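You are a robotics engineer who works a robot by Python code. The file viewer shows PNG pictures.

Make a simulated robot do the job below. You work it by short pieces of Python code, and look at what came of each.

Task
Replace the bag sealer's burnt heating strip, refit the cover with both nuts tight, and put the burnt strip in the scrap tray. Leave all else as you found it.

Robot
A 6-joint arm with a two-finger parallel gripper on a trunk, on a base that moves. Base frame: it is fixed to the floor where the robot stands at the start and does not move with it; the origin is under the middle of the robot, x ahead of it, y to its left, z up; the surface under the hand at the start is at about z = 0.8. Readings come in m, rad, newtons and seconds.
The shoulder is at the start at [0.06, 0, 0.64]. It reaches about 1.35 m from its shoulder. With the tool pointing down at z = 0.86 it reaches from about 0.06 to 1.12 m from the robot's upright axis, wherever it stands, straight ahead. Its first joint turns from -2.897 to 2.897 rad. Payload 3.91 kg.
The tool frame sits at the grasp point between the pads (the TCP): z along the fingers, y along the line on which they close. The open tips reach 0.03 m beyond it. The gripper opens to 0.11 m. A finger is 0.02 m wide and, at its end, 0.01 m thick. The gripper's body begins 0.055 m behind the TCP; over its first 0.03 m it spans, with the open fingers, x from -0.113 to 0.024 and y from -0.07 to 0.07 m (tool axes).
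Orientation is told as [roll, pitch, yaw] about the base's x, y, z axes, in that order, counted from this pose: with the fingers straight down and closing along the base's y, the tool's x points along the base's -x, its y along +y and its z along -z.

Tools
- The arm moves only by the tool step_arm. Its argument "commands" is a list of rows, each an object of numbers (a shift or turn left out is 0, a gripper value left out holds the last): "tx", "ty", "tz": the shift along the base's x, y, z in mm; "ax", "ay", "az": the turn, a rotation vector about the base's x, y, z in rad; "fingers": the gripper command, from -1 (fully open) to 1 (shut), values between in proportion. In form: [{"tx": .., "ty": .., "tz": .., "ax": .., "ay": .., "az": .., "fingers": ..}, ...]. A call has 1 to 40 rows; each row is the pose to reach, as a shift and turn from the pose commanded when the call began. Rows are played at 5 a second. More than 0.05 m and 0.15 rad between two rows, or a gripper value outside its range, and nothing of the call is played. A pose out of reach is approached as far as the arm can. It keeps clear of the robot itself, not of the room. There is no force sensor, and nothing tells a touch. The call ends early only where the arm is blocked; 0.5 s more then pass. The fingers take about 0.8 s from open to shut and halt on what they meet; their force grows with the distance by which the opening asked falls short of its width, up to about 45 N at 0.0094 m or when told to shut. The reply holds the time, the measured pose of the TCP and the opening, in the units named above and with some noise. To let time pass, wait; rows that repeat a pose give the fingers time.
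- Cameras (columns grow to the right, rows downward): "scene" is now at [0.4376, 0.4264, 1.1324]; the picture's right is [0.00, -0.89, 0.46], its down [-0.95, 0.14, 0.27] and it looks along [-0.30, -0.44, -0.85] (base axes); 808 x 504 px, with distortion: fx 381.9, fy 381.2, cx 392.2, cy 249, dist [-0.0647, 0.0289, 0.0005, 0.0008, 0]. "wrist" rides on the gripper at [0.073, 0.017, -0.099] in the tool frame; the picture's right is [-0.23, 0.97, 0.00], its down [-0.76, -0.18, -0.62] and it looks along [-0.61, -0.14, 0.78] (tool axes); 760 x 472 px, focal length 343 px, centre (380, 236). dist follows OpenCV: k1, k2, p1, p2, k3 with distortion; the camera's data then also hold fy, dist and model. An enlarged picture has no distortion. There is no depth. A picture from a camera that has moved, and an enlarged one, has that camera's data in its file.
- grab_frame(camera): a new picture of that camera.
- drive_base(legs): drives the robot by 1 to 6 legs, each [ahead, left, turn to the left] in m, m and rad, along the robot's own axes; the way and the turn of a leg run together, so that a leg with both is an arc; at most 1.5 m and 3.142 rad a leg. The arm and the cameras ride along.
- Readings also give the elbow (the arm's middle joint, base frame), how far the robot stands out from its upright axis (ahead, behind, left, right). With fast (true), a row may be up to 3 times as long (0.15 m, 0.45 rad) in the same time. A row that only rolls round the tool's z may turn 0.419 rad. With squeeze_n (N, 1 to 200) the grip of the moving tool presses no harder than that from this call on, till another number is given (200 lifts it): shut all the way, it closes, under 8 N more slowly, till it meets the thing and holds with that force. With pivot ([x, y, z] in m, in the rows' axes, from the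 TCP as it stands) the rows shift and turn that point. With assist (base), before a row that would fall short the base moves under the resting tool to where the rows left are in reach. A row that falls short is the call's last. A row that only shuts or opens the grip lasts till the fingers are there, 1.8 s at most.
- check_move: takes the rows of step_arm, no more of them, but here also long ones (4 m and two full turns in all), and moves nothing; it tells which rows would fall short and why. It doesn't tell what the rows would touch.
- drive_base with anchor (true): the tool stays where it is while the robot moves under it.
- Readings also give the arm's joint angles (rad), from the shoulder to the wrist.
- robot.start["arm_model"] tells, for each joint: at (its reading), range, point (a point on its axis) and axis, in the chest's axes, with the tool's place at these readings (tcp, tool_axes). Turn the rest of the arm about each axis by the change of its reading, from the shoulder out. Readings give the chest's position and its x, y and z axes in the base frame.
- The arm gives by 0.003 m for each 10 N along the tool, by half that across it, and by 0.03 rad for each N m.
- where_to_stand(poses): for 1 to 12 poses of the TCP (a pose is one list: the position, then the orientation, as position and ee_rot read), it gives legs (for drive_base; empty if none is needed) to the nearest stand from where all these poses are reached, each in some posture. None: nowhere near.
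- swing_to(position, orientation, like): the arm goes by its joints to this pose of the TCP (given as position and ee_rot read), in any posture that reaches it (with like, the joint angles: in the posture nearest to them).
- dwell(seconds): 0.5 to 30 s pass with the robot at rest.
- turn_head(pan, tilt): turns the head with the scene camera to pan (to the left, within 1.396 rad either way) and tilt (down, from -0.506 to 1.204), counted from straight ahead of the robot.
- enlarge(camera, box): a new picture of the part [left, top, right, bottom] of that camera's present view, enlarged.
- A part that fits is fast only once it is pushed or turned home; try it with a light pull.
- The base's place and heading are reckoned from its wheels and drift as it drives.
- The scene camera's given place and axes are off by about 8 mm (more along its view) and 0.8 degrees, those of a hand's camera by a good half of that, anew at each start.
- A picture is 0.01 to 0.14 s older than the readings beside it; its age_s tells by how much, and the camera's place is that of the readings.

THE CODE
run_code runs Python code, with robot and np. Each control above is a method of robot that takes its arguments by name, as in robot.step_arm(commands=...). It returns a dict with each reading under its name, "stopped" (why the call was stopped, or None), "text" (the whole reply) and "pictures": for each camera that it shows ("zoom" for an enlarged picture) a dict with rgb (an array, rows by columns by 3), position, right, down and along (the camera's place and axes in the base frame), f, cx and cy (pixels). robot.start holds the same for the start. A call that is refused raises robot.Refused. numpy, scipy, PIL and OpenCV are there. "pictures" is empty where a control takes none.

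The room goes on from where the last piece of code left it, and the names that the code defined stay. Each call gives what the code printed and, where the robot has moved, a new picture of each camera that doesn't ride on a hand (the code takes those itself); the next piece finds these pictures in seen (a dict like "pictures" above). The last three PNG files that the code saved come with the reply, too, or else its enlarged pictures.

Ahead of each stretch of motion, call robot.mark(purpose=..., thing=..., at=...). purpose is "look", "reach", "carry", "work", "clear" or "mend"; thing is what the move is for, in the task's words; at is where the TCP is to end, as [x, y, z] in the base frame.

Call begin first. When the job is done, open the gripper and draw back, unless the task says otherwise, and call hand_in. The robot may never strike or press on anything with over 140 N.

Request:
begin()

```text
The code runs in /workdir/runs/start0.
t: 0.0
position: [0.3595, 0.4741, 1.0948]
ee_rot: [-0.002, 0.003, 0.002]
grip_width: 0.1102
joint angles: [-1.009, -0.058, 0.0, 1.59, 0.0, 1.607, 1.009]
elbow: [0.0651, 0.0101, 1.2351]
robot x, y, heading: [0.0011, 0.0013, 0.004]
stands out: [0.476, 0.305, 0.544, 0.305]
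chest position: [0.0617, 0.0013, 0.6388]
chest axes: [[1.0, 0.0, -0.0019], [0.0, 1.0, -0.0015], [0.0019, 0.0015, 1.0]]
head pan, tilt: [-0.473, 0.305]
at 0 s; pictures: scene
```

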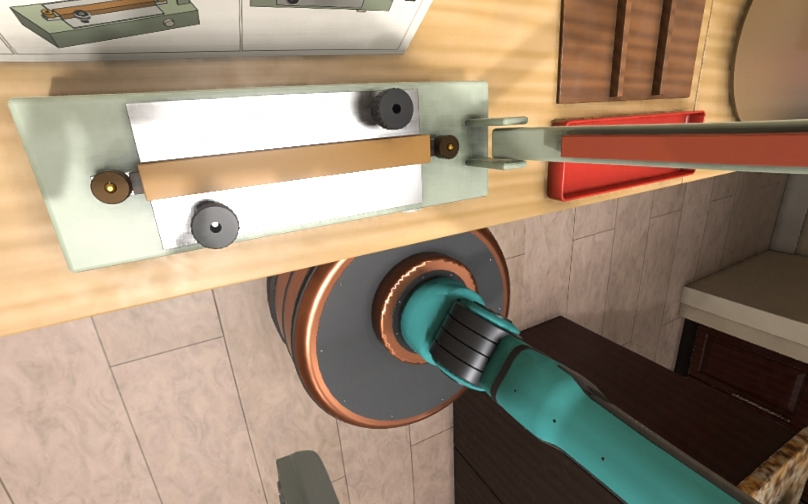

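```python
import json
from PIL import Image
def show(d):
    for k,v in d.items():
        if k=='pictures':
            for c,p in v.items():
                print(c,{a:(b if a!='rgb' else b.shape) for a,b in p.items()})
        else: print(k,v)
show(robot.start)
r=robot.grab_frame(camera='wrist')
show(r)
Image.fromarray(r['pictures']['wrist']['rgb']).save('w0.png')
print([m for m in dir(robot) if not m.startswith('_')])
```

```text
stopped None
text t: 0.0
position: [0.3595, 0.4741, 1.0948]
ee_rot: [-0.002, 0.003, 0.002]
grip_width: 0.1102
joint angles: [-1.009, -0.058, 0.0, 1.59, 0.0, 1.607, 1.009]
elbow: [0.0651, 0.0101, 1.2351]
robot x, y, heading: [0.0011, 0.0013, 0.004]
stands out: [0.476, 0.305, 0.544, 0.305]
chest position: [0.0617, 0.0013, 0.6388]
chest axes: [[1.0, 0.0, -0.0019], [0.0, 1.0, -0.0015], [0.0019, 0.0015, 1.0]]
head pan, tilt: [-0.473, 0.305]
t 0.0
position [0.3595, 0.4741, 1.0948]
ee_rot [-0.002, 0.003, 0.002]
grip_width 0.1102
joint angles [-1.009, -0.058, 0.0, 1.59, 0.0, 1.607, 1.009]
elbow [0.0651, 0.0101, 1.2351]
robot x, y, heading [0.0011, 0.0013, 0.004]
stands out [0.476, 0.305, 0.544, 0.305]
chest position [0.0617, 0.0013, 0.6388]
chest axes [[1.0, 0.0, -0.0019], [0.0, 1.0, -0.0015], [0.0019, 0.0015, 1.0]]
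head pan, tilt [-0.473, 0.305]
scene {'position': array([0.4376, 0.4264, 1.1324]), 'right': array([ 3.000e-04, -8.897e-01,  4.565e-01]), 'down': array([-0.9535,  0.1374,  0.2684]), 'along': array([-0.3015, -0.4353, -0.8483]), 'f': 381.9, 'cx': 392.2, 'cy': 249.0, 'fy': 381.2, 'dist': array([-0.0647,  0.0289,  0.0005,  0.0008,  0.    ]), 'model': 'radial', 'age_s': 0.046, 'rgb': (504, 808, 3)}
wrist {'position': array([0.2845, 0.4907, 1.1933]), 'right': array([ 2.273e-01,  9.738e-01, -3.000e-04]), 'down': array([ 0.7625, -0.1777,  0.6222]), 'along': array([ 0.6058, -0.1416, -0.7828]), 'f': 342.6, 'cx': 380.0, 'cy': 236.0, 'age_s': 0.029, 'rgb': (472, 760, 3)}
arm_model {'at': [-1.00932, -0.05742, 0.0, 1.59052, -0.00052, 1.60745, 1.00967], 'range': [[-2.86234, 2.86234], [-1.46608, 2.05949], [0.0, 0.0], [0.03491, 2.56563], [-2.86234, 2.86234], [-2.00713, 2.00713], [-3.00197, 3.00197]], 'point': [[-0.0009, -0.0007, -0.1494], [-0.0012, -0.001, 0.0006], [-0.007, -0.0099, 0.1782], [0.0041, 0.0084, 0.5951], [0.0963, 0.155, 0.6483], [0.2942, 0.4698, 0.6632], [0.2944, 0.4699, 0.5932]], 'axis': [[0.0019, 0.0015, -1.0], [-0.8465, 0.5324, -0.0008], [0.0, 0.0, 0.0], [-0.8465, 0.5324, -0.0008], [0.5319, 0.8459, 0.0399], [-0.8465, 0.5324, -0.0013], [0.0028, 0.0021, -1.0]], 'slides': [False, False, False, False, False, False, False], 'tcp': [0.2948, 0.4702, 0.4582], 'tool_axes': [[-1.0, 0.0002, -0.0028], [0.0002, 1.0, 0.0021], [0.0028, 0.0021, -1.0]]}
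stopped None
text taken
taken 
wrist {'position': array([0.2845, 0.4907, 1.1933]), 'right': array([ 2.273e-01,  9.738e-01, -3.000e-04]), 'down': array([ 0.7625, -0.1777,  0.6222]), 'along': array([ 0.6058, -0.1416, -0.7828]), 'f': 342.6, 'cx': 380.0, 'cy': 236.0, 'age_s': 0.029, 'rgb': (472, 760, 3)}
['Refused', 'start']
at 0 s; pictures: w0.png
```

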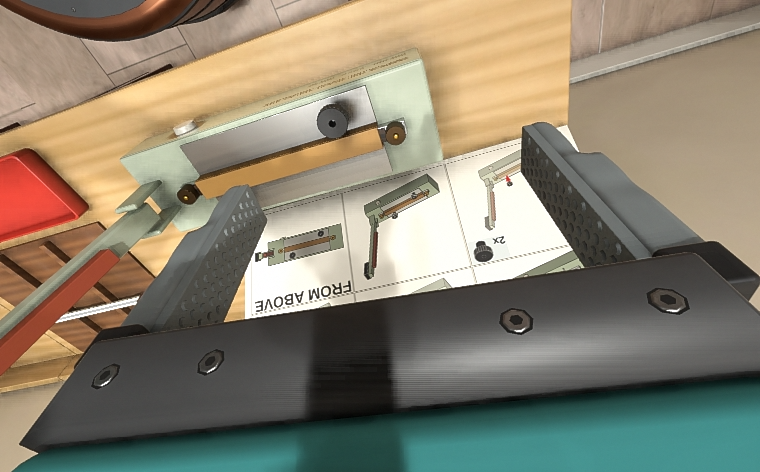

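```python
def save(p,name,rot=0):
    im=Image.fromarray(p['rgb'])
    if rot: im=im.rotate(rot,expand=True)
    im.save(name)
def zoom(cam,box,name=None,rot=0):
    r=robot.enlarge(camera=cam,box=list(box))
    p=r['pictures']['zoom']
    if name: save(p,name,rot)
    return p
z1=zoom('wrist',[230,130,600,330],'z1.png',180)
z2=zoom('scene',[0,0,260,280],'z2.png')
z3=zoom('scene',[320,50,600,230],'z3.png')
for z in (z1,z2,z3): print({a:(b if a!='rgb' else b.shape) for a,b in z.items()})
```

```text
{'position': array([0.2845, 0.4907, 1.1933]), 'right': array([ 2.273e-01,  9.738e-01, -3.000e-04]), 'down': array([ 0.7625, -0.1777,  0.6222]), 'along': array([ 0.6058, -0.1416, -0.7828]), 'f': 703.7, 'cx': 308.1, 'cy': 248.3, 'age_s': 0.029, 'rgb': (472, 760, 3)}
{'position': array([0.4376, 0.4264, 1.1324]), 'right': array([ 3.000e-04, -8.897e-01,  4.565e-01]), 'down': array([-0.9535,  0.1374,  0.2684]), 'along': array([-0.3015, -0.4353, -0.8483]), 'f': 664.0, 'cx': 754.2, 'cy': 450.8, 'age_s': 0.046, 'rgb': (507, 808, 3)}
{'position': array([0.4376, 0.4264, 1.1324]), 'right': array([ 3.000e-04, -8.897e-01,  4.565e-01]), 'down': array([-0.9535,  0.1374,  0.2684]), 'along': array([-0.3015, -0.4353, -0.8483]), 'f': 1039.3, 'cx': 213.5, 'cy': 558.5, 'age_s': 0.046, 'rgb': (507, 808, 3)}
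at 0 s; pictures: z1.png, z2.png, z3.png
```

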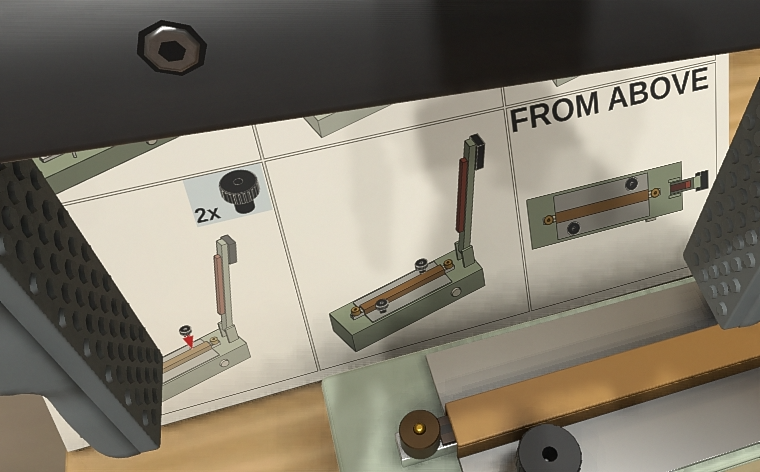

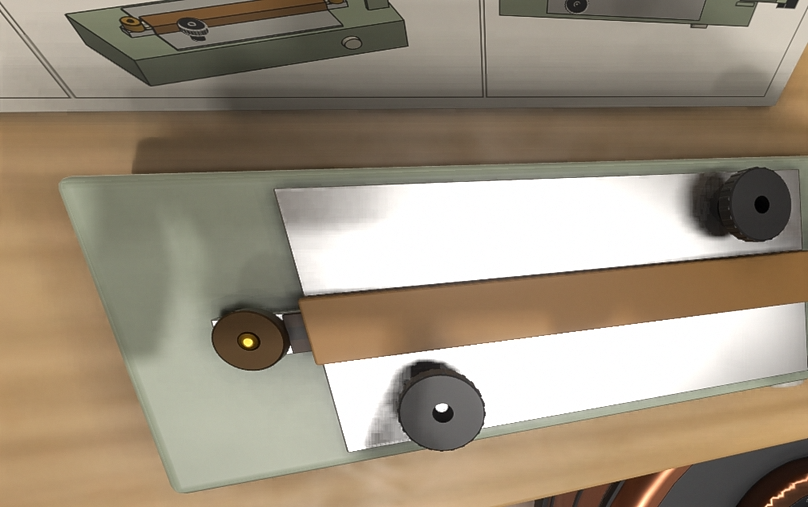

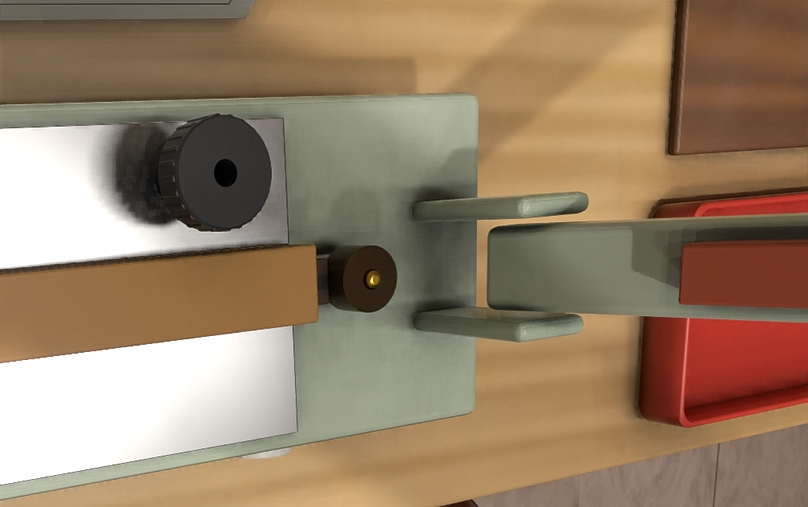

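```python
S0=robot.start['pictures']['scene']; W0=r['pictures']['wrist']
Z0=dict(z1=z1,z2=z2,z3=z3)
robot.mark(purpose='look',thing='instruction card',at=[0.3595,0.4741,1.0948])
r=robot.turn_head(pan=-0.1,tilt=-0.4)
show(r)
```

```text
stopped None
text t: 1.5
position: [0.3596, 0.4742, 1.0944]
ee_rot: [-0.002, 0.003, 0.002]
grip_width: 0.1102
joint angles: [-1.009, -0.058, 0.0, 1.59, 0.0, 1.607, 1.009]
elbow: [0.0678, 0.0125, 1.2341]
robot x, y, heading: [0.0011, 0.0013, 0.004]
stands out: [0.516, 0.305, 0.544, 0.305]
chest position: [0.0617, 0.0013, 0.6388]
chest axes: [[1.0, 0.0, -0.0019], [0.0, 1.0, -0.0015], [0.0019, 0.0015, 1.0]]
head pan, tilt: [-0.101, -0.401]
t 1.5
position [0.3596, 0.4742, 1.0944]
ee_rot [-0.002, 0.003, 0.002]
grip_width 0.1102
joint angles [-1.009, -0.058, 0.0, 1.59, 0.0, 1.607, 1.009]
elbow [0.0678, 0.0125, 1.2341]
robot x, y, heading [0.0011, 0.0013, 0.004]
stands out [0.516, 0.305, 0.544, 0.305]
chest position [0.0617, 0.0013, 0.6388]
chest axes [[1.0, 0.0, -0.0019], [0.0, 1.0, -0.0015], [0.0019, 0.0015, 1.0]]
head pan, tilt [-0.101, -0.401]
at 1 s; pictures: scene
```

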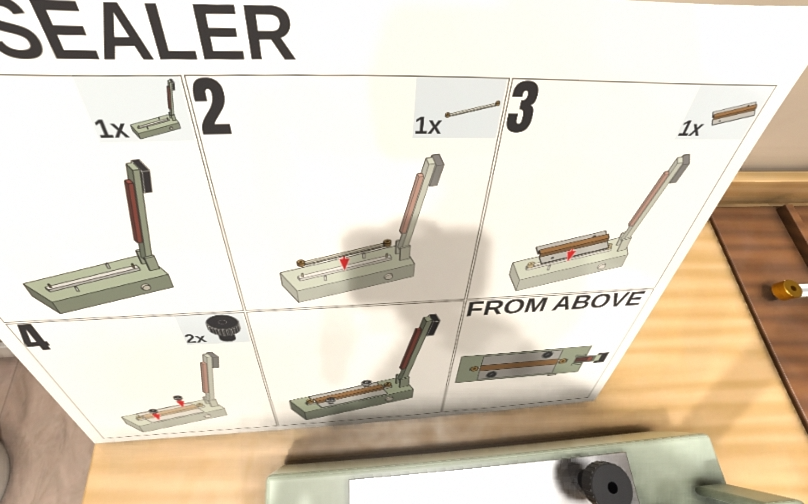

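```python
S1=seen['scene']
print({a:(b if a!='rgb' else b.shape) for a,b in S1.items()})
zoom('scene',[0,140,220,330],'z1.png')
zoom('scene',[260,140,480,320],'z2.png')
zoom('scene',[490,140,710,310],'z3.png')
```

```text
{'position': array([0.5064, 0.4653, 1.1414]), 'right': array([ 0.    , -0.9947,  0.1026]), 'down': array([-0.9215, -0.0398, -0.3864]), 'along': array([ 0.3884, -0.0945, -0.9166]), 'f': 381.9, 'cx': 392.2, 'cy': 249.0, 'fy': 381.2, 'dist': array([-0.0647,  0.0289,  0.0005,  0.0008,  0.    ]), 'model': 'radial', 'age_s': 0.05, 'rgb': (504, 808, 3)}
at 1 s; pictures: z1.png, z2.png, z3.png
```

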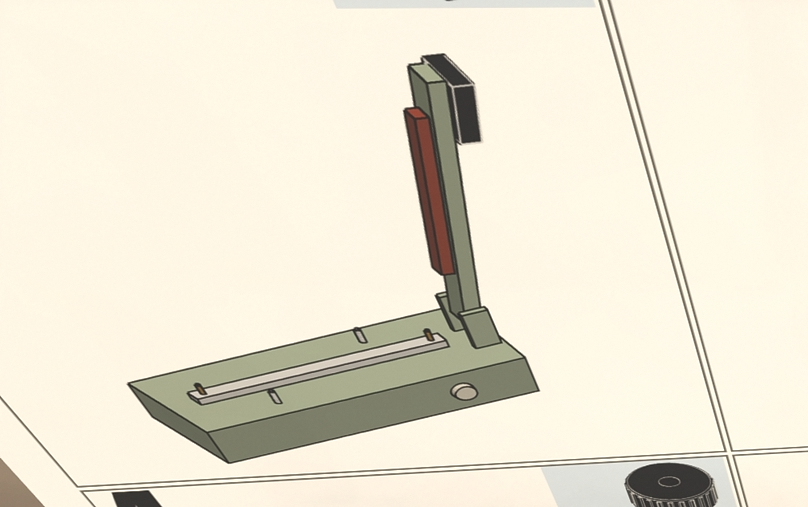

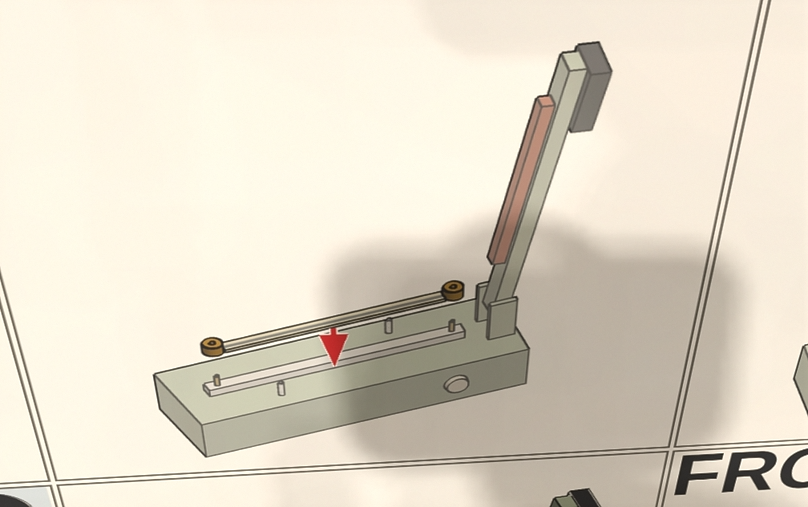

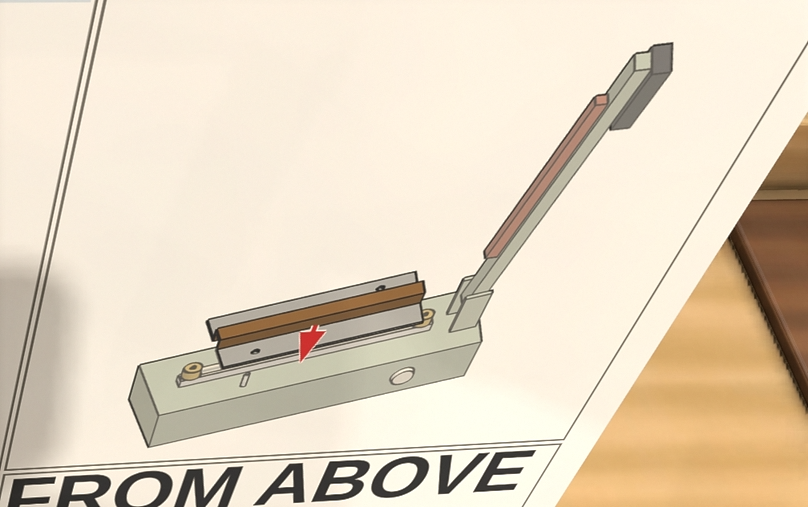

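```python
zoom('scene',[400,75,535,160],'z1.png')
zoom('scene',[660,80,795,165],'z2.png')
zoom('scene',[90,305,330,450],'z3.png')
```

```text
at 1 s; pictures: z1.png, z2.png, z3.png
```

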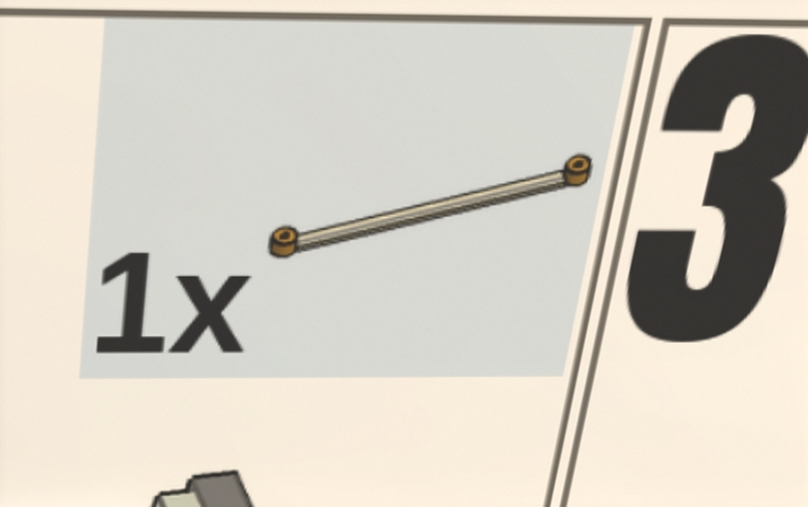

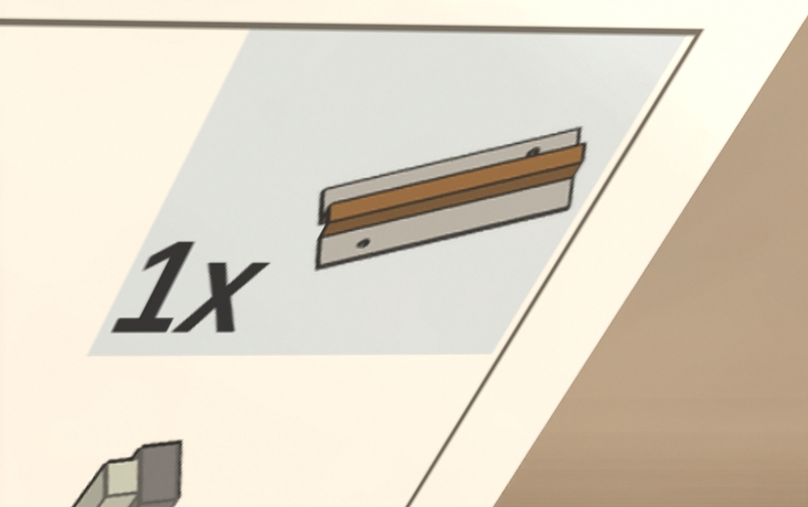

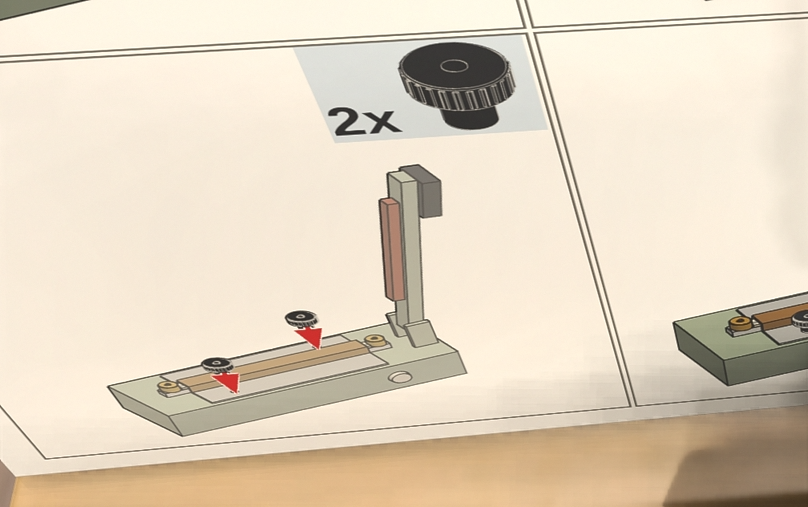

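```python
robot.mark(purpose='look',thing='new strip and scrap tray',at=[0.3595,0.4741,1.0948])
r=robot.turn_head(pan=-0.75,tilt=-0.02)
print(r['text'])
p=robot.grab_frame(camera='scene')['pictures']['scene']; S2=p
print({a:(b if a!='rgb' else b.shape) for a,b in p.items()})
```

```text
t: 2.9
position: [0.3597, 0.4742, 1.0944]
ee_rot: [-0.002, 0.003, 0.002]
grip_width: 0.1102
joint angles: [-1.009, -0.058, 0.0, 1.59, 0.0, 1.607, 1.009]
elbow: [0.0678, 0.0125, 1.2341]
robot x, y, heading: [0.0011, 0.0013, 0.004]
stands out: [0.487, 0.305, 0.544, 0.305]
chest position: [0.0617, 0.0013, 0.6388]
chest axes: [[1.0, 0.0, -0.0019], [0.0, 1.0, -0.0015], [0.0019, 0.0015, 1.0]]
head pan, tilt: [-0.75, -0.017]
{'position': array([0.4709, 0.4054, 1.1509]), 'right': array([ 0.0011, -0.7296,  0.6838]), 'down': array([-0.9999, -0.0118, -0.011 ]), 'along': array([ 0.0161, -0.6837, -0.7296]), 'f': 381.9, 'cx': 392.2, 'cy': 249.0, 'fy': 381.2, 'dist': array([-0.0647,  0.0289,  0.0005,  0.0008,  0.    ]), 'model': 'radial', 'age_s': 0.048, 'rgb': (504, 808, 3)}
at 3 s; pictures: scene
```

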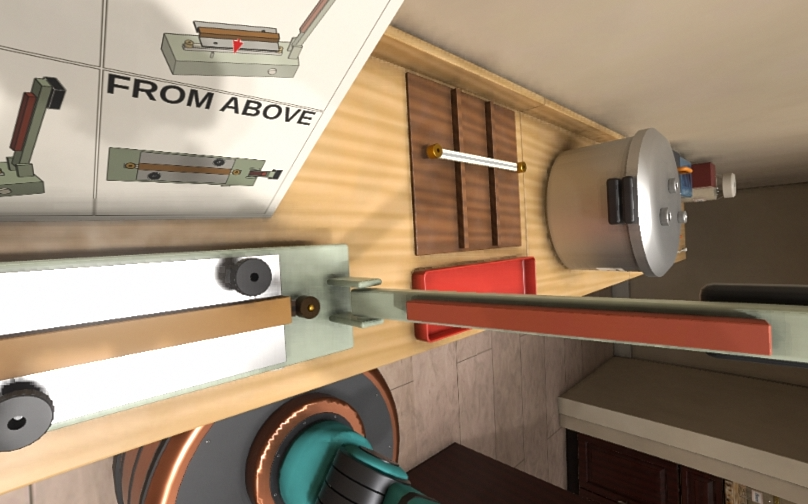

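```python
import cv2
from scipy.spatial.transform import Rotation as Rot
from scipy.optimize import least_squares
np.set_printoptions(precision=4,suppress=True,linewidth=150)
def camR(p):
    M=np.array([p['right'],p['down'],p['along']],float)
    U,_,Vt=np.linalg.svd(M); return U@Vt
def Kd(p):
    K=np.array([[p['f'],0,p['cx']],[0,p.get('fy',p['f']),p['cy']],[0,0,1.]])
    d=np.array(p['dist'],float) if 'dist' in p and p['dist'] is not None else np.zeros(5)
    return K,d
def ray(p,u,v):
    K,d=Kd(p)
    x=cv2.undistortPointsIter(np.array([[[u,v]]],float),K,d,None,None,(3,50,1e-10))[0,0]
    w=camR(p).T@np.array([x[0],x[1],1.]); return np.array(p['position'],float),w/np.linalg.norm(w)
def proj(p,P):
    P=np.atleast_2d(np.array(P,float)); K,d=Kd(p)
    c=(P-np.array(p['position']))@camR(p).T
    x=c[:,0]/c[:,2]; y=c[:,1]/c[:,2]; r2=x*x+y*y
    k=1+d[0]*r2+d[1]*r2*r2+d[4]*r2**3
    xd=x*k+2*d[2]*x*y+d[3]*(r2+2*x*x); yd=y*k+d[2]*(r2+2*y*y)+2*d[3]*x*y
    return np.stack([K[0,0]*xd+K[0,2],K[1,1]*yd+K[1,2]],1).squeeze()
def hit(p,u,v,z):
    o,w=ray(p,u,v); return o+w*(z-o[2])/w[2]
def tri(*obs):
    A=np.zeros((3,3));b=np.zeros(3);rs=[]
    for p,u,v in obs:
        o,w=ray(p,u,v);M=np.eye(3)-np.outer(w,w);A+=M;b+=M@o;rs.append((o,M))
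    P=np.linalg.solve(A,b)
    return P,np.array([np.linalg.norm(M@(P-o)) for o,M in rs])
print('nutA',tri((S0,215.5,227),(W0,332,123),(S2,17,423)))
print('nutB',tri((S0,396.5,108.5),(S1,612,488),(S2,254,277)))
print('pinL',tri((S0,110,188),(W0,395.5,136)))
print('pinR',tri((S0,450,147),(W0,187,197),(S2,311,307)))
print('body corner near-left',tri((S0,75,271),(W0,421,59)))
print('body corner near-right',tri((S0,487,195),(W0,121,158),(S2,353,349)))
print('tray corner',tri((S0,560,200),(S2,428,340)))
for nm,uv in dict(rack_nl=(416,254),rack_fl=(406,72),rack_fr=(517,112),rack_nr=(521,246),card_r=(270,217),edge1=(0,480),edge2=(400,358),edge3=(640,277),tray_fl=(414,271),tray_nl=(419,340),pot=(549,205)).items():
    print(nm,hit(S2,*uv,0.8))
print('strip',hit(S2,436,152,0.83),hit(S2,523,167,0.83))
print('card L',hit(S1,100,443,0.8),hit(S1,597,399,0.8),'table left edge',hit(S1,95,445,0.8),hit(S1,78,503,0.8), hit(W0,570,120,0.8),hit(W0,571,5,0.8))
zoom('scene',[395,60,560,270],'z1.png')
zoom('scene',[400,125,540,195],'z2.png')
zoom('scene',[400,240,560,350],'z3.png')
```

```text
nutA (array([0.384 , 0.4194, 0.8839]), array([0.0031, 0.003 , 0.0039]))
nutB (array([0.4529, 0.2791, 0.8529]), array([0.0004, 0.001 , 0.0008]))
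pinL (array([0.4098, 0.4734, 0.8832]), array([0.0029, 0.0029]))
pinR (array([0.427 , 0.2445, 0.8804]), array([0.0031, 0.001 , 0.0028]))
body corner near-left (array([0.3568, 0.5077, 0.8516]), array([0.004, 0.004]))
body corner near-right (array([0.3794, 0.1827, 0.8553]), array([0.0015, 0.0014, 0.0021]))
tray corner (array([ 0.3433, -0.0256,  0.7699]), array([0.0002, 0.0002]))
rack_nl [0.4725 0.0329 0.8   ]
rack_fl [0.7151 0.0519 0.8   ]
rack_fr [ 0.7387 -0.2422  0.8   ]
rack_nr [ 0.4881 -0.2516  0.8   ]
card_r [0.508 0.24  0.8  ]
edge1 [0.3245 0.4256 0.8   ]
edge2 [0.3385 0.0627 0.8   ]
edge3 [ 0.3974 -1.0748  0.8   ]
tray_fl [0.4498 0.0368 0.8   ]
tray_nl [0.3563 0.0269 0.8   ]
pot [ 0.5761 -0.3719  0.8   ]
strip [0.6056 0.0267 0.83  ] [ 0.6237 -0.2049  0.83  ]
card L [0.4787 0.6569 0.8   ] [0.5123 0.2449 0.8   ] table left edge [0.4773 0.6602 0.8   ] [0.4397 0.6609 0.8   ] [0.472  0.6722 0.8   ] [0.3559 0.6611 0.8   ]
at 3 s; pictures: z1.png, z2.png, z3.png
```

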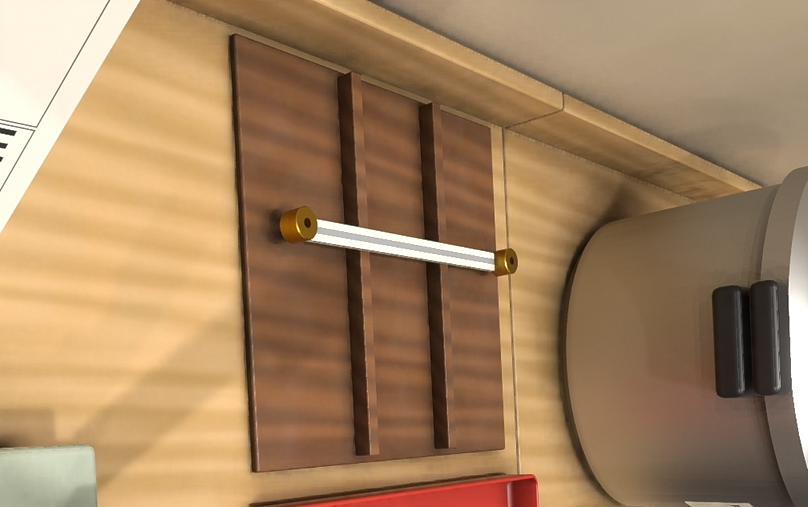

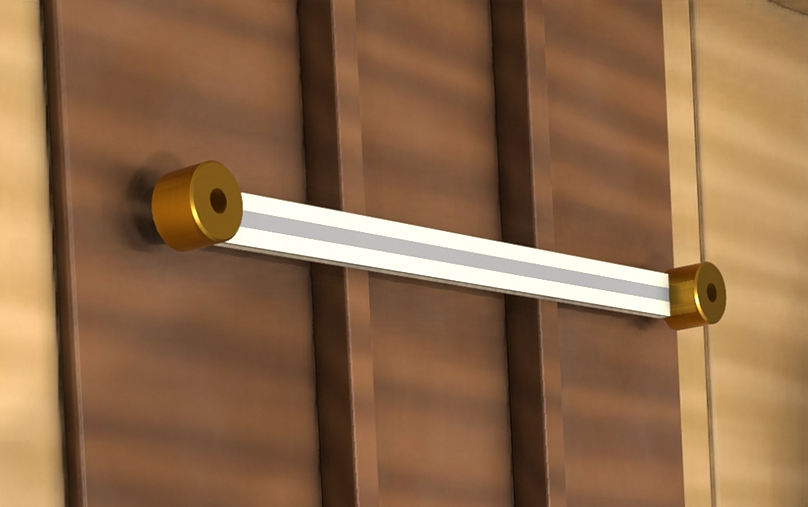

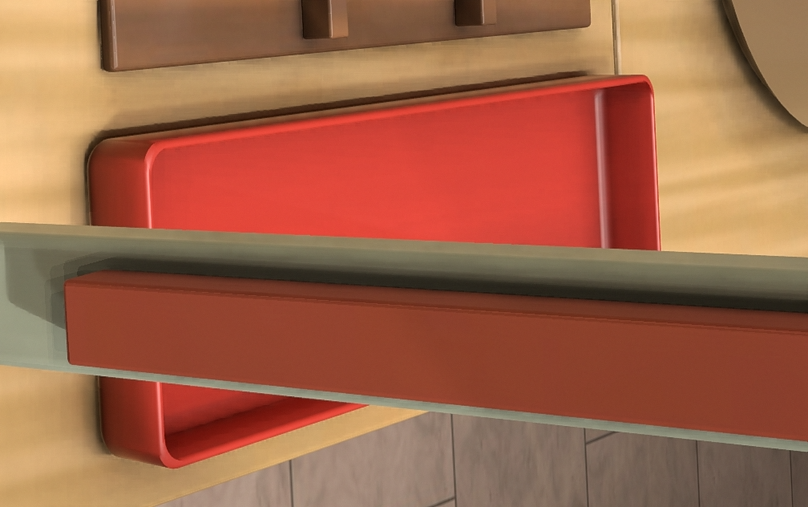

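```python
def plane_n(p,a,b):
    n=np.cross(ray(p,*a)[1],ray(p,*b)[1]); return n/np.linalg.norm(n)
n1=plane_n(S1,(184,76),(277,425)); n2=plane_n(S1,(511,79),(444,409))
up=np.cross(n1,n2); up/=np.linalg.norm(up); up*=np.sign(up[2]); print('card up',up)
h1=plane_n(S1,(0,73),(776,86)); h2=plane_n(S1,(105,438),(590,396))
hd=np.cross(h1,h2); hd/=np.linalg.norm(hd); print('card horiz',hd, hd@up)
c0=hit(S1,597,399,0.8); cn=np.cross(hd,up); cn/=np.linalg.norm(cn)
def hitpl(p,u,v,P0,n):
    o,w=ray(p,u,v); return o+w*((P0-o)@n)/(w@n)
print('frame top right',hitpl(S1,776,86,c0,cn),'card top',hitpl(S1,700,3,c0,cn),hitpl(S1,807,8,c0,cn))
# sealer frame
pL=np.array([0.4098,0.4734,0.882]); pR=np.array([0.427,0.2445,0.882])
d=(pR-pL); d/=np.linalg.norm(d); nn=np.cross(d,[0,0,1]); print(d,nn)
for uv in [(408,311),(770,337),(355,303),(807,345)]:
    print(uv,hitpl(S2,*uv,pL,nn))
print('W0 lever',[hitpl(W0,*uv,pL,nn) for uv in [(110,258),(0,355)]])
zoom('wrist',[0,120,260,380],'z1.png',180)
zoom('wrist',[280,40,460,180],'z2.png',180)
zoom('scene',[190,235,400,365],'z3.png')
```

```text
card up [0.5196 0.0531 0.8528]
card horiz [-0.0812  0.9967 -0.007 ] 0.004767368123641159
frame top right [0.6498 0.2654 1.0265] card top [0.6615 0.3268 1.0531] [0.6652 0.2761 1.0528]
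[ 0.0749 -0.9972  0.    ] [-0.9972 -0.0749  0.    ]
(408, 311) [0.4299 0.2055 0.9546]
(770, 337) [0.4332 0.1614 1.1454]
(355, 303) [0.4299 0.2055 0.8912]
(807, 345) [0.4327 0.1683 1.1564]
W0 lever [array([0.4296, 0.2099, 0.9668]), array([0.4314, 0.1859, 1.0588])]
at 3 s; pictures: z1.png, z2.png, z3.png
```

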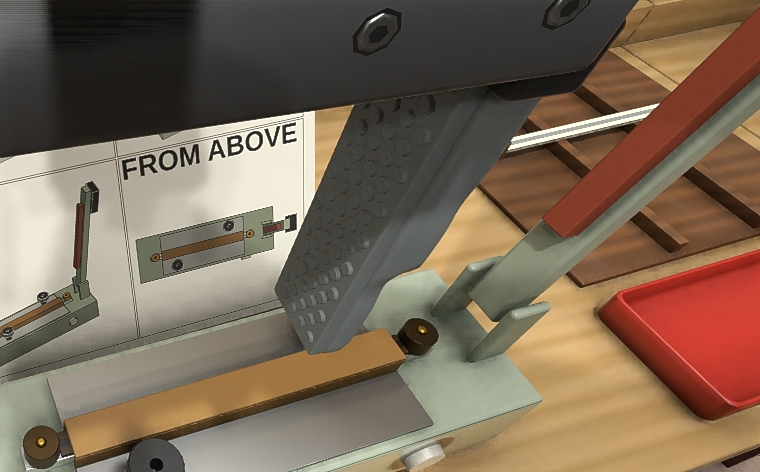

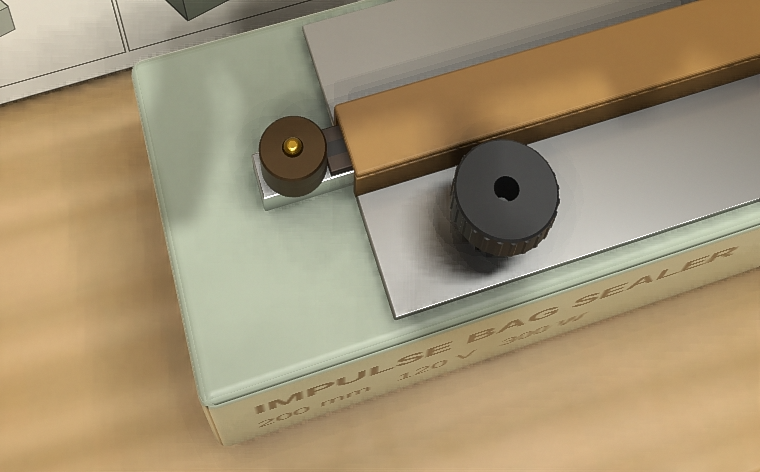

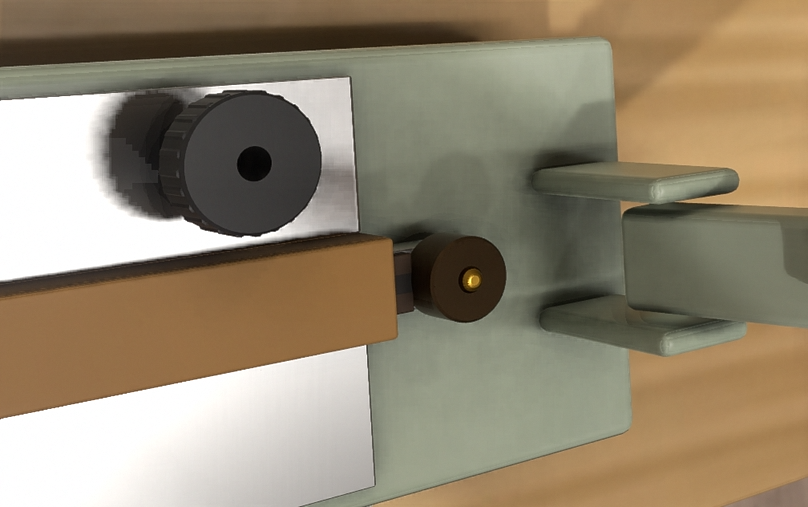

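```python
R0=np.diag([-1.,1.,-1.])
def toolR(rpy): return Rot.from_euler('xyz',rpy).as_matrix()@R0
LOG=[]   # all views
state={}
def upd(r):
    state['pos']=np.array(r['position']); state['rot']=np.array(r['ee_rot']); state['grip']=r['grip_width']; state['q']=np.array(r['joint angles']); state['t']=r['t']; state['head']=r['head pan, tilt']
def tag(p,cam,pos=None,rot=None):
    p=dict(p); p['cam']=cam; p['tp']=state['pos'].copy() if pos is None else np.array(pos); p['tr']=state['rot'].copy() if rot is None else np.array(rot); p['grip']=state['grip']; return p
upd(robot.start)
V={}
V['S0']=tag(S0,'scene'); V['W0']=tag(W0,'wrist'); V['S1']=tag(S1,'scene'); V['S2']=tag(S2,'scene')
def snap(n,sv=True):
    s=tag(robot.grab_frame(camera='scene')['pictures']['scene'],'scene'); w=tag(robot.grab_frame(camera='wrist')['pictures']['wrist'],'wrist')
    V['S%s'%n]=s; V['W%s'%n]=w
    if sv: save(w,'w.png')
    return s,w
robot.mark(purpose='look',thing='near nut',at=[0.3595,0.4741,1.0948])
r=robot.turn_head(pan=0.0,tilt=0.5); upd(r); print(r['text'])
s,w=snap(3,False)
print({a:(b if a!='rgb' else b.shape) for a,b in s.items()})
rows=[dict(tx=24,ty=-55,tz=-190,az=a) for a in np.linspace(-2.0,3.8,12)]
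c=robot.check_move(commands=[dict(tx=24,ty=-55,tz=-100,az=-1.0)]+rows); print(c['text'])
```

```text
t: 4.4
position: [0.3597, 0.4742, 1.0944]
ee_rot: [-0.002, 0.003, 0.002]
grip_width: 0.1102
joint angles: [-1.009, -0.056, 0.0, 1.59, 0.0, 1.607, 1.009]
elbow: [0.0678, 0.0125, 1.2341]
robot x, y, heading: [0.0011, 0.0013, 0.004]
stands out: [0.47, 0.305, 0.544, 0.305]
chest position: [0.0617, 0.0013, 0.6388]
chest axes: [[1.0, 0.0, -0.0019], [0.0, 1.0, -0.0015], [0.0019, 0.0015, 1.0]]
head pan, tilt: [0.0, 0.497]
{'position': array([0.4181, 0.4737, 1.1237]), 'right': array([-0.0002, -1.    ,  0.0016]), 'down': array([-0.8775,  0.0009,  0.4795]), 'along': array([-0.4795, -0.0013, -0.8775]), 'f': 381.9, 'cx': 392.2, 'cy': 249.0, 'fy': 381.2, 'dist': array([-0.0647,  0.0289,  0.0005,  0.0008,  0.    ]), 'model': 'radial', 'age_s': 0.05, 'rgb': (504, 808, 3), 'cam': 'scene', 'tp': array([0.3597, 0.4742, 1.0944]), 'tr': array([-0.002,  0.003,  0.002]), 'grip': 0.1102}
every row is in reach
at 4 s; pictures: scene
```

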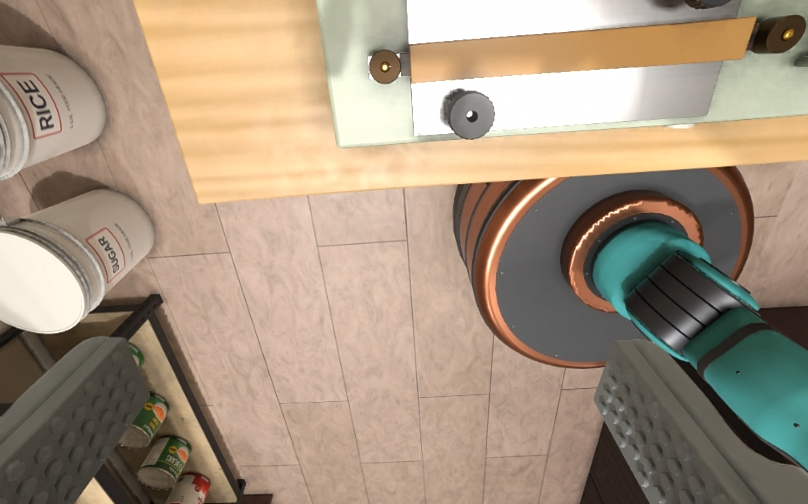

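```python
cmd=dict(p=np.array([0.3597,0.4742,1.0944]),yaw=0.002,tilt=np.array([-0.002,0.003]),f=-1.0)
def fw(w): return float(np.clip(1-w/0.055,-1,1))
def Rcmd(yaw,tilt): return Rot.from_rotvec([tilt[0],tilt[1],0])*Rot.from_euler('z',yaw)
def rows_to(poses):
    R_0=Rcmd(cmd['yaw'],cmd['tilt']); rows=[]
    for (p,yaw,tilt,f) in poses:
        rv=(Rcmd(yaw,tilt)*R_0.inv()).as_rotvec(); d=(np.array(p)-cmd['p'])*1000
        rows.append(dict(tx=float(d[0]),ty=float(d[1]),tz=float(d[2]),ax=float(rv[0]),ay=float(rv[1]),az=float(rv[2]),fingers=float(f)))
    return rows
def play(poses,verbose=True,**kw):
    r=robot.step_arm(commands=rows_to(poses),**kw); upd(r)
    p,yaw,tilt,f=poses[-1]
    cmd.update(p=np.array(p,float),yaw=yaw,tilt=np.array(tilt,float),f=f)
    if r['stopped']: print('STOPPED',r['stopped'],r['text'])
    if verbose: print('t',r['t'],'pos',state['pos'],'err mm',(state['pos']-cmd['p'])*1000,'rot',state['rot'],'cmdyaw %.3f'%yaw,'grip',state['grip'],'q',state['q'])
    return r
def path(wps,v=0.04,w=0.13,tilt=None,round_=0.0,nmin=2,ease=True):
    # wps: (x,y,z,yaw,f) ; None keeps the last
    cur=list(cmd['p'])+[cmd['yaw'],cmd['f']]; P=[np.array(cur)]
    for wp in wps:
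        cur=[c if a is None else a for a,c in zip(list(wp)+[None]*(5-len(wp)),cur)]; P.append(np.array(cur,float))
    P=np.array(P)
    seg=np.array([max(np.linalg.norm(b[:3]-a[:3])/v,abs(b[3]-a[3])/w,1e-3) for a,b in zip(P[:-1],P[1:])])
    s=np.r_[0,np.cumsum(seg)]; T=s[-1]
    def at(t): return np.array([np.interp(t,s,P[:,k]) for k in range(5)])
    if ease:
        n=max(nmin,int(np.ceil(T+1))); wts=np.ones(n)
        if n>2: wts[0]=wts[-1]=0.5
    else:
        n=max(nmin,int(np.ceil(T))); wts=np.ones(n)
    ts=np.cumsum(wts)/wts.sum()*T
    t1=cmd['tilt'] if tilt is None else np.array(tilt,float)
    out=[]
    for t in ts:
        h=min(round_,t,T-t)
        q=np.mean([at(x) for x in np.linspace(t-h,t+h,9)],0) if h>1e-6 else at(t)
        out.append((q[:3],q[3],cmd['tilt']+(t1-cmd['tilt'])*t/T,q[4]))
    return out
def go(wps,v=0.04,w=0.13,tilt=None,round_=0.0,nmin=2,ease=True,verbose=True,**kw):
    return play(path(wps,v,w,tilt,round_,nmin,ease),verbose,**kw)
robot.mark(purpose='reach',thing='near nut',at=[0.384,0.419,0.905])
go([(0.380,0.428,1.01,-0.75,fw(0.08))],tilt=(0,0))
s,w=snap(4)
print({a:(b if a!='rgb' else b.shape) for a,b in s.items()})
```

```text
t 7.1 pos [0.3786 0.428  1.0115] err mm [-1.4  0.   1.5] rot [ 0.001 -0.005 -0.753] cmdyaw -0.750 grip 0.0799 q [-0.932 -0.108  0.     1.792 -0.005  1.456  1.684]
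{'position': array([0.4219, 0.387 , 1.0416]), 'right': array([-0.6827, -0.7307,  0.    ]), 'down': array([-0.6432,  0.6009,  0.4746]), 'along': array([-0.3469,  0.324 , -0.8802]), 'f': 381.9, 'cx': 392.2, 'cy': 249.0, 'fy': 381.2, 'dist': array([-0.0647,  0.0289,  0.0005,  0.0008,  0.    ]), 'model': 'radial', 'age_s': 0.029, 'rgb': (504, 808, 3), 'cam': 'scene', 'tp': array([0.3786, 0.428 , 1.0115]), 'tr': array([ 0.001, -0.005, -0.753]), 'grip': 0.0799}
at 7 s; pictures: scene, w.png
```

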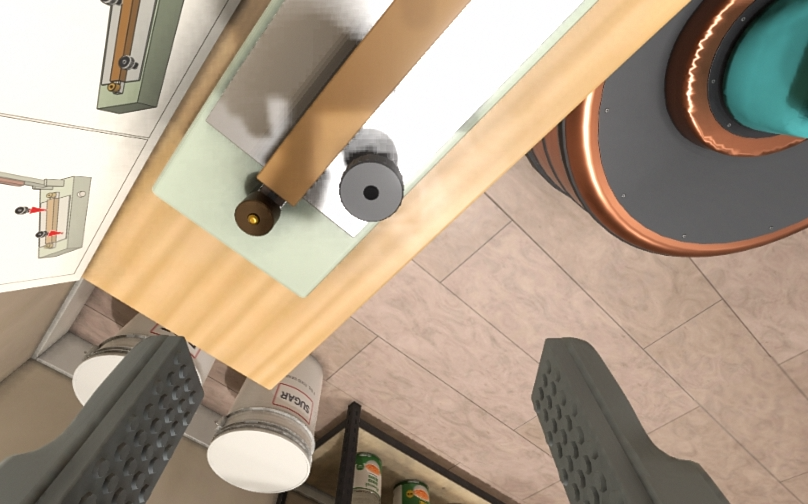

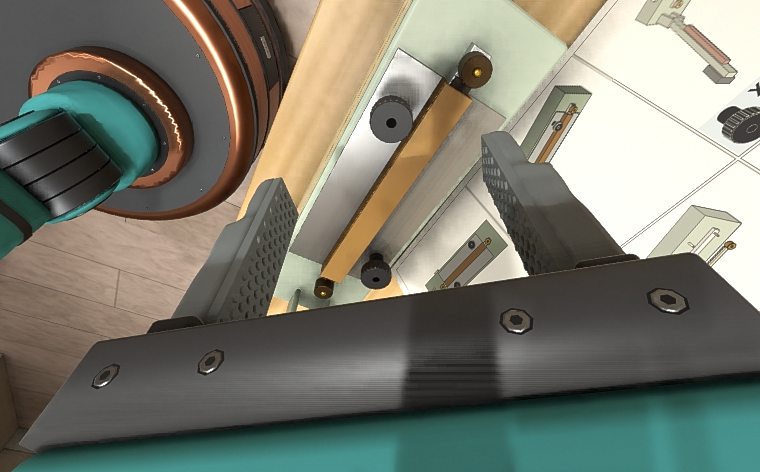

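```python
def zs(cam,u,v,half,key=None,name=None):
    W,H=(808,504) if cam=='scene' else (760,472)
    hw=half; hh=half*H/W
    u=np.clip(u,hw,W-hw); v=np.clip(v,hh,H-hh)
    p=zoom(cam,[int(round(u-hw)),int(round(v-hh)),int(round(u+hw)),int(round(v+hh))],name)
    p=tag(p,cam)
    if key: V[key]=p
    return p
zs('scene',305,205,135,'S4a','z1.png')
zs('wrist',430,95,95,'W4a','z2.png')
zs('wrist',345,272,70,'W4b','z3.png')
zs('scene',170,380,70,'S4fl'); zs('scene',560,380,70,'S4fr'); zs('wrist',275,205,64,'W4fl'); zs('wrist',500,160,64,'W4fr')
```

```text
at 7 s; pictures: z1.png, z2.png, z3.png
```

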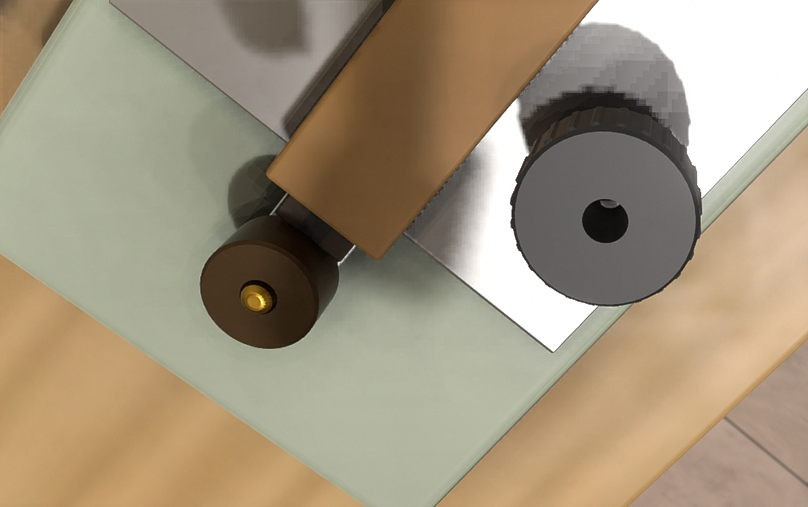

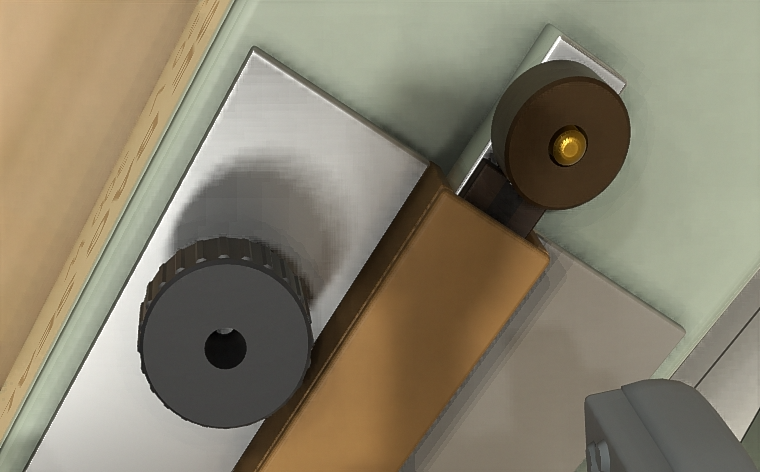

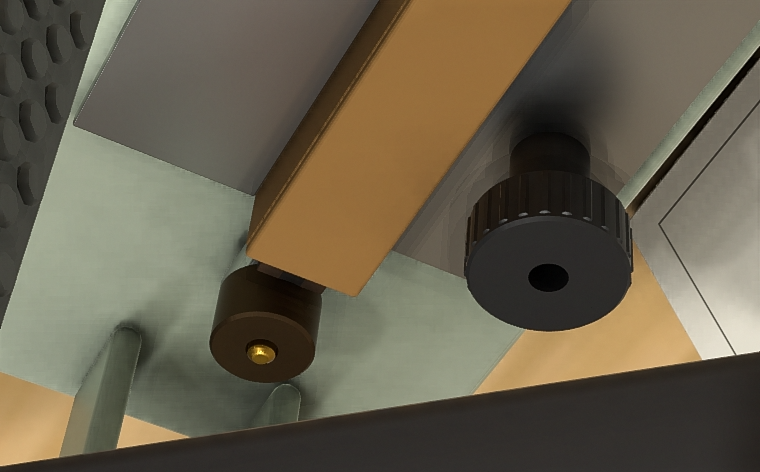

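```python
from scipy.sparse import lil_matrix
import re
V['S0b']=tag(Z0['z2'],'scene',V['S0']['tp'],V['S0']['tr']); V['S0c']=tag(Z0['z3'],'scene',V['S0']['tp'],V['S0']['tr'])
OBS={}
def ob(name,**kw):
    OBS.setdefault(name,{}).update(kw)
ob('nA',S4a=(605,220),W4a=(225.5,348),S0b=(442.5,412.5),W0=(332,123),S2=(17,423),S3=(472,116))
ob('nB',W4b=(548,277.5),S0c=(225.5,173),S2=(254,277),S1=(612,488))
ob('pL',S4a=(255.5,299),W4a=(569.5,147),S0b=(247.5,342),S3=(385,68),W0=(395.5,136))
ob('pR',W4b=(262,355),S0c=(374.5,280),S3=(789,34),S2=(311,307),W0=(187,197))
ob('cNL',S4a=(553.5,351.5),W4a=(253,47),S0b=(348,452),S3=(413.5,135.5))
ob('cFL',W4a=(685,329),S0b=(275.5,189),S4=(206.5,121))
ob('cNR',W4b=(74,124),S0c=(297,432),S3=(709,114),S2=(286,362))
ob('rNL',S4a=(377,259),W4a=(445,190),S0b=(317,364))
ob('rFL',S4a=(268,177),W4a=(549,260),S0b=(300,297))
ob('rNR',W4b=(247,255),S0c=(318,322))
ob('rFR',W4b=(357,296),S0c=(316,245))
CAL={'scene':np.zeros(6),'wrist':np.zeros(6)}; DST={}
def stopid(k): return re.match(r'[SW](\d+)',k).group(1)
def cor(p,cal=None,dst=None):
    c=(CAL if cal is None else cal)[p['cam']]
    Rc=camR(p).T; pos=np.array(p['position'],float)+Rc@c[3:]; Rn=Rc@Rot.from_rotvec(c[:3]).as_matrix()
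    if dst is not None:
        D=Rot.from_rotvec(dst[:3]).as_matrix(); pos=p['tp']+D@(pos-p['tp'])+dst[3:]; Rn=D@Rn
    q=dict(p); q['position']=pos; q['right'],q['down'],q['along']=Rn.T; return q
def C(k): return cor(V[k],None,DST.get(stopid(k)))
def normxy(p,u,v):
    K,d=Kd(p); return cv2.undistortPointsIter(np.array([[[u,v]]],float),K,d,None,None,(3,50,1e-10))[0,0]
def BA(OBS,verbose=True,sp=0.0003,sr=0.001):
    names=[n for n in OBS if len(OBS[n])>=2]; keys=sorted({k for n in names for k in OBS[n]}); stops=sorted({stopid(k) for k in keys})
    P0=np.array([tri(*[(cor(V[k]),*uv) for k,uv in OBS[n].items()])[0] for n in names])
    oi=[];ok=[];xy=[];wt=[]
    for i,n in enumerate(names):
        for k,uv in OBS[n].items():
            oi.append(i);ok.append(keys.index(k));xy.append(normxy(V[k],*uv)); f=V[k]['f']; wt.append(1/np.hypot(0.8/f,0.0005))
    oi=np.array(oi);ok=np.array(ok);xy=np.array(xy);wt=np.array(wt)
    Rg=np.array([camR(V[k]).T for k in keys]);Pg=np.array([V[k]['position'] for k in keys]);Tp=np.array([V[k]['tp'] for k in keys])
    ci=np.array([0 if V[k]['cam']=='scene' else 1 for k in keys]); si=np.array([stops.index(stopid(k)) for k in keys]); ns=len(stops)
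    sc=np.array([[.012]*3+[.006]*3,[.007]*3+[.004]*3]); ss=np.array([sr]*3+[sp]*3)
    def res(x):
        c=x[:12].reshape(2,6); d=x[12:12+6*ns].reshape(ns,6); P=x[12+6*ns:].reshape(-1,3)
        pos=Pg+np.einsum('kij,kj->ki',Rg,c[ci,3:]); R=Rg@Rot.from_rotvec(c[ci,:3]).as_matrix()
        D=Rot.from_rotvec(d[si,:3]).as_matrix(); pos=Tp+np.einsum('kij,kj->ki',D,pos-Tp)+d[si,3:]; R=D@R
        q=np.einsum('oji,oj->oi',R[ok],P[oi]-pos[ok]); e=(q[:,:2]/q[:,2:]-xy)*wt[:,None]
        return np.r_[e.ravel(),(c/sc).ravel(),(d/ss).ravel()]
    x0=np.r_[CAL['scene'],CAL['wrist'],np.zeros(6*ns),P0.ravel()]
    o=least_squares(res,x0,loss='soft_l1',x_scale=0.001)
    CAL['scene']=o.x[:6];CAL['wrist']=o.x[6:12]
    for i,s_ in enumerate(stops): DST[s_]=o.x[12+6*i:18+6*i]
    cov=np.linalg.pinv(o.jac.T@o.jac); sd=np.sqrt(np.diag(cov))
    P=o.x[12+6*ns:].reshape(-1,3); e=np.linalg.norm(o.fun[:2*len(oi)].reshape(-1,2),axis=1)
    if verbose:
        print('scene',CAL['scene']*1000,'+-',sd[:6]*1000);print('wrist',CAL['wrist']*1000,'+-',sd[6:12]*1000); print('rms',np.sqrt((e**2).mean()))
        for i,n in enumerate(names):
            if not n.startswith('_'): print(n,P[i],'+-',sd[12+6*ns+3*i:15+6*ns+3*i].round(4)*1000,{keys[k]:round(float(x),1) for k,x in zip(ok[oi==i],e[oi==i]) if x>1.5})
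    return dict(zip(names,P))
PT=BA(OBS)
```

```text
scene [  9.3901 -10.8315  -1.3015   9.0648  -1.9254 -11.9603] +- [4.0517 3.272  1.8226 0.946  1.3866 0.6652]
wrist [-11.2268  -5.0015 -12.3766  -0.362    3.1943   2.8984] +- [5.2779 4.0068 4.1544 1.3189 1.5152 1.008 ]
rms 1.2289721405008776
nA [0.3891 0.4198 0.8984] +- [0.9 0.7 2.2] {}
nB [0.4595 0.2972 0.9004] +- [1.3 1.3 2.5] {}
pL [0.4156 0.4713 0.8906] +- [1.  0.8 2.3] {}
pR [0.4328 0.2466 0.8942] +- [1.3 1.8 2.7] {}
cNL [0.3717 0.4526 0.8696] +- [0.9 0.7 2.4] {}
cFL [0.4616 0.4595 0.8683] +- [1.3 0.8 2.5] {'S4': 1.5}
cNR [0.3869 0.2578 0.8732] +- [1.2 1.6 2.8] {'S3': 3.2}
rNL [0.4064 0.4553 0.8839] +- [1.  0.7 2.3] {}
rFL [0.4268 0.4567 0.8849] +- [1.1 0.8 2.3] {'S0b': 5.8}
rNR [0.4212 0.2609 0.8878] +- [1.2 1.6 2.7] {}
rFR [0.4423 0.2618 0.8869] +- [1.3 1.7 2.7] {}
at 7 s; pictures: none, as the robot has not moved
```

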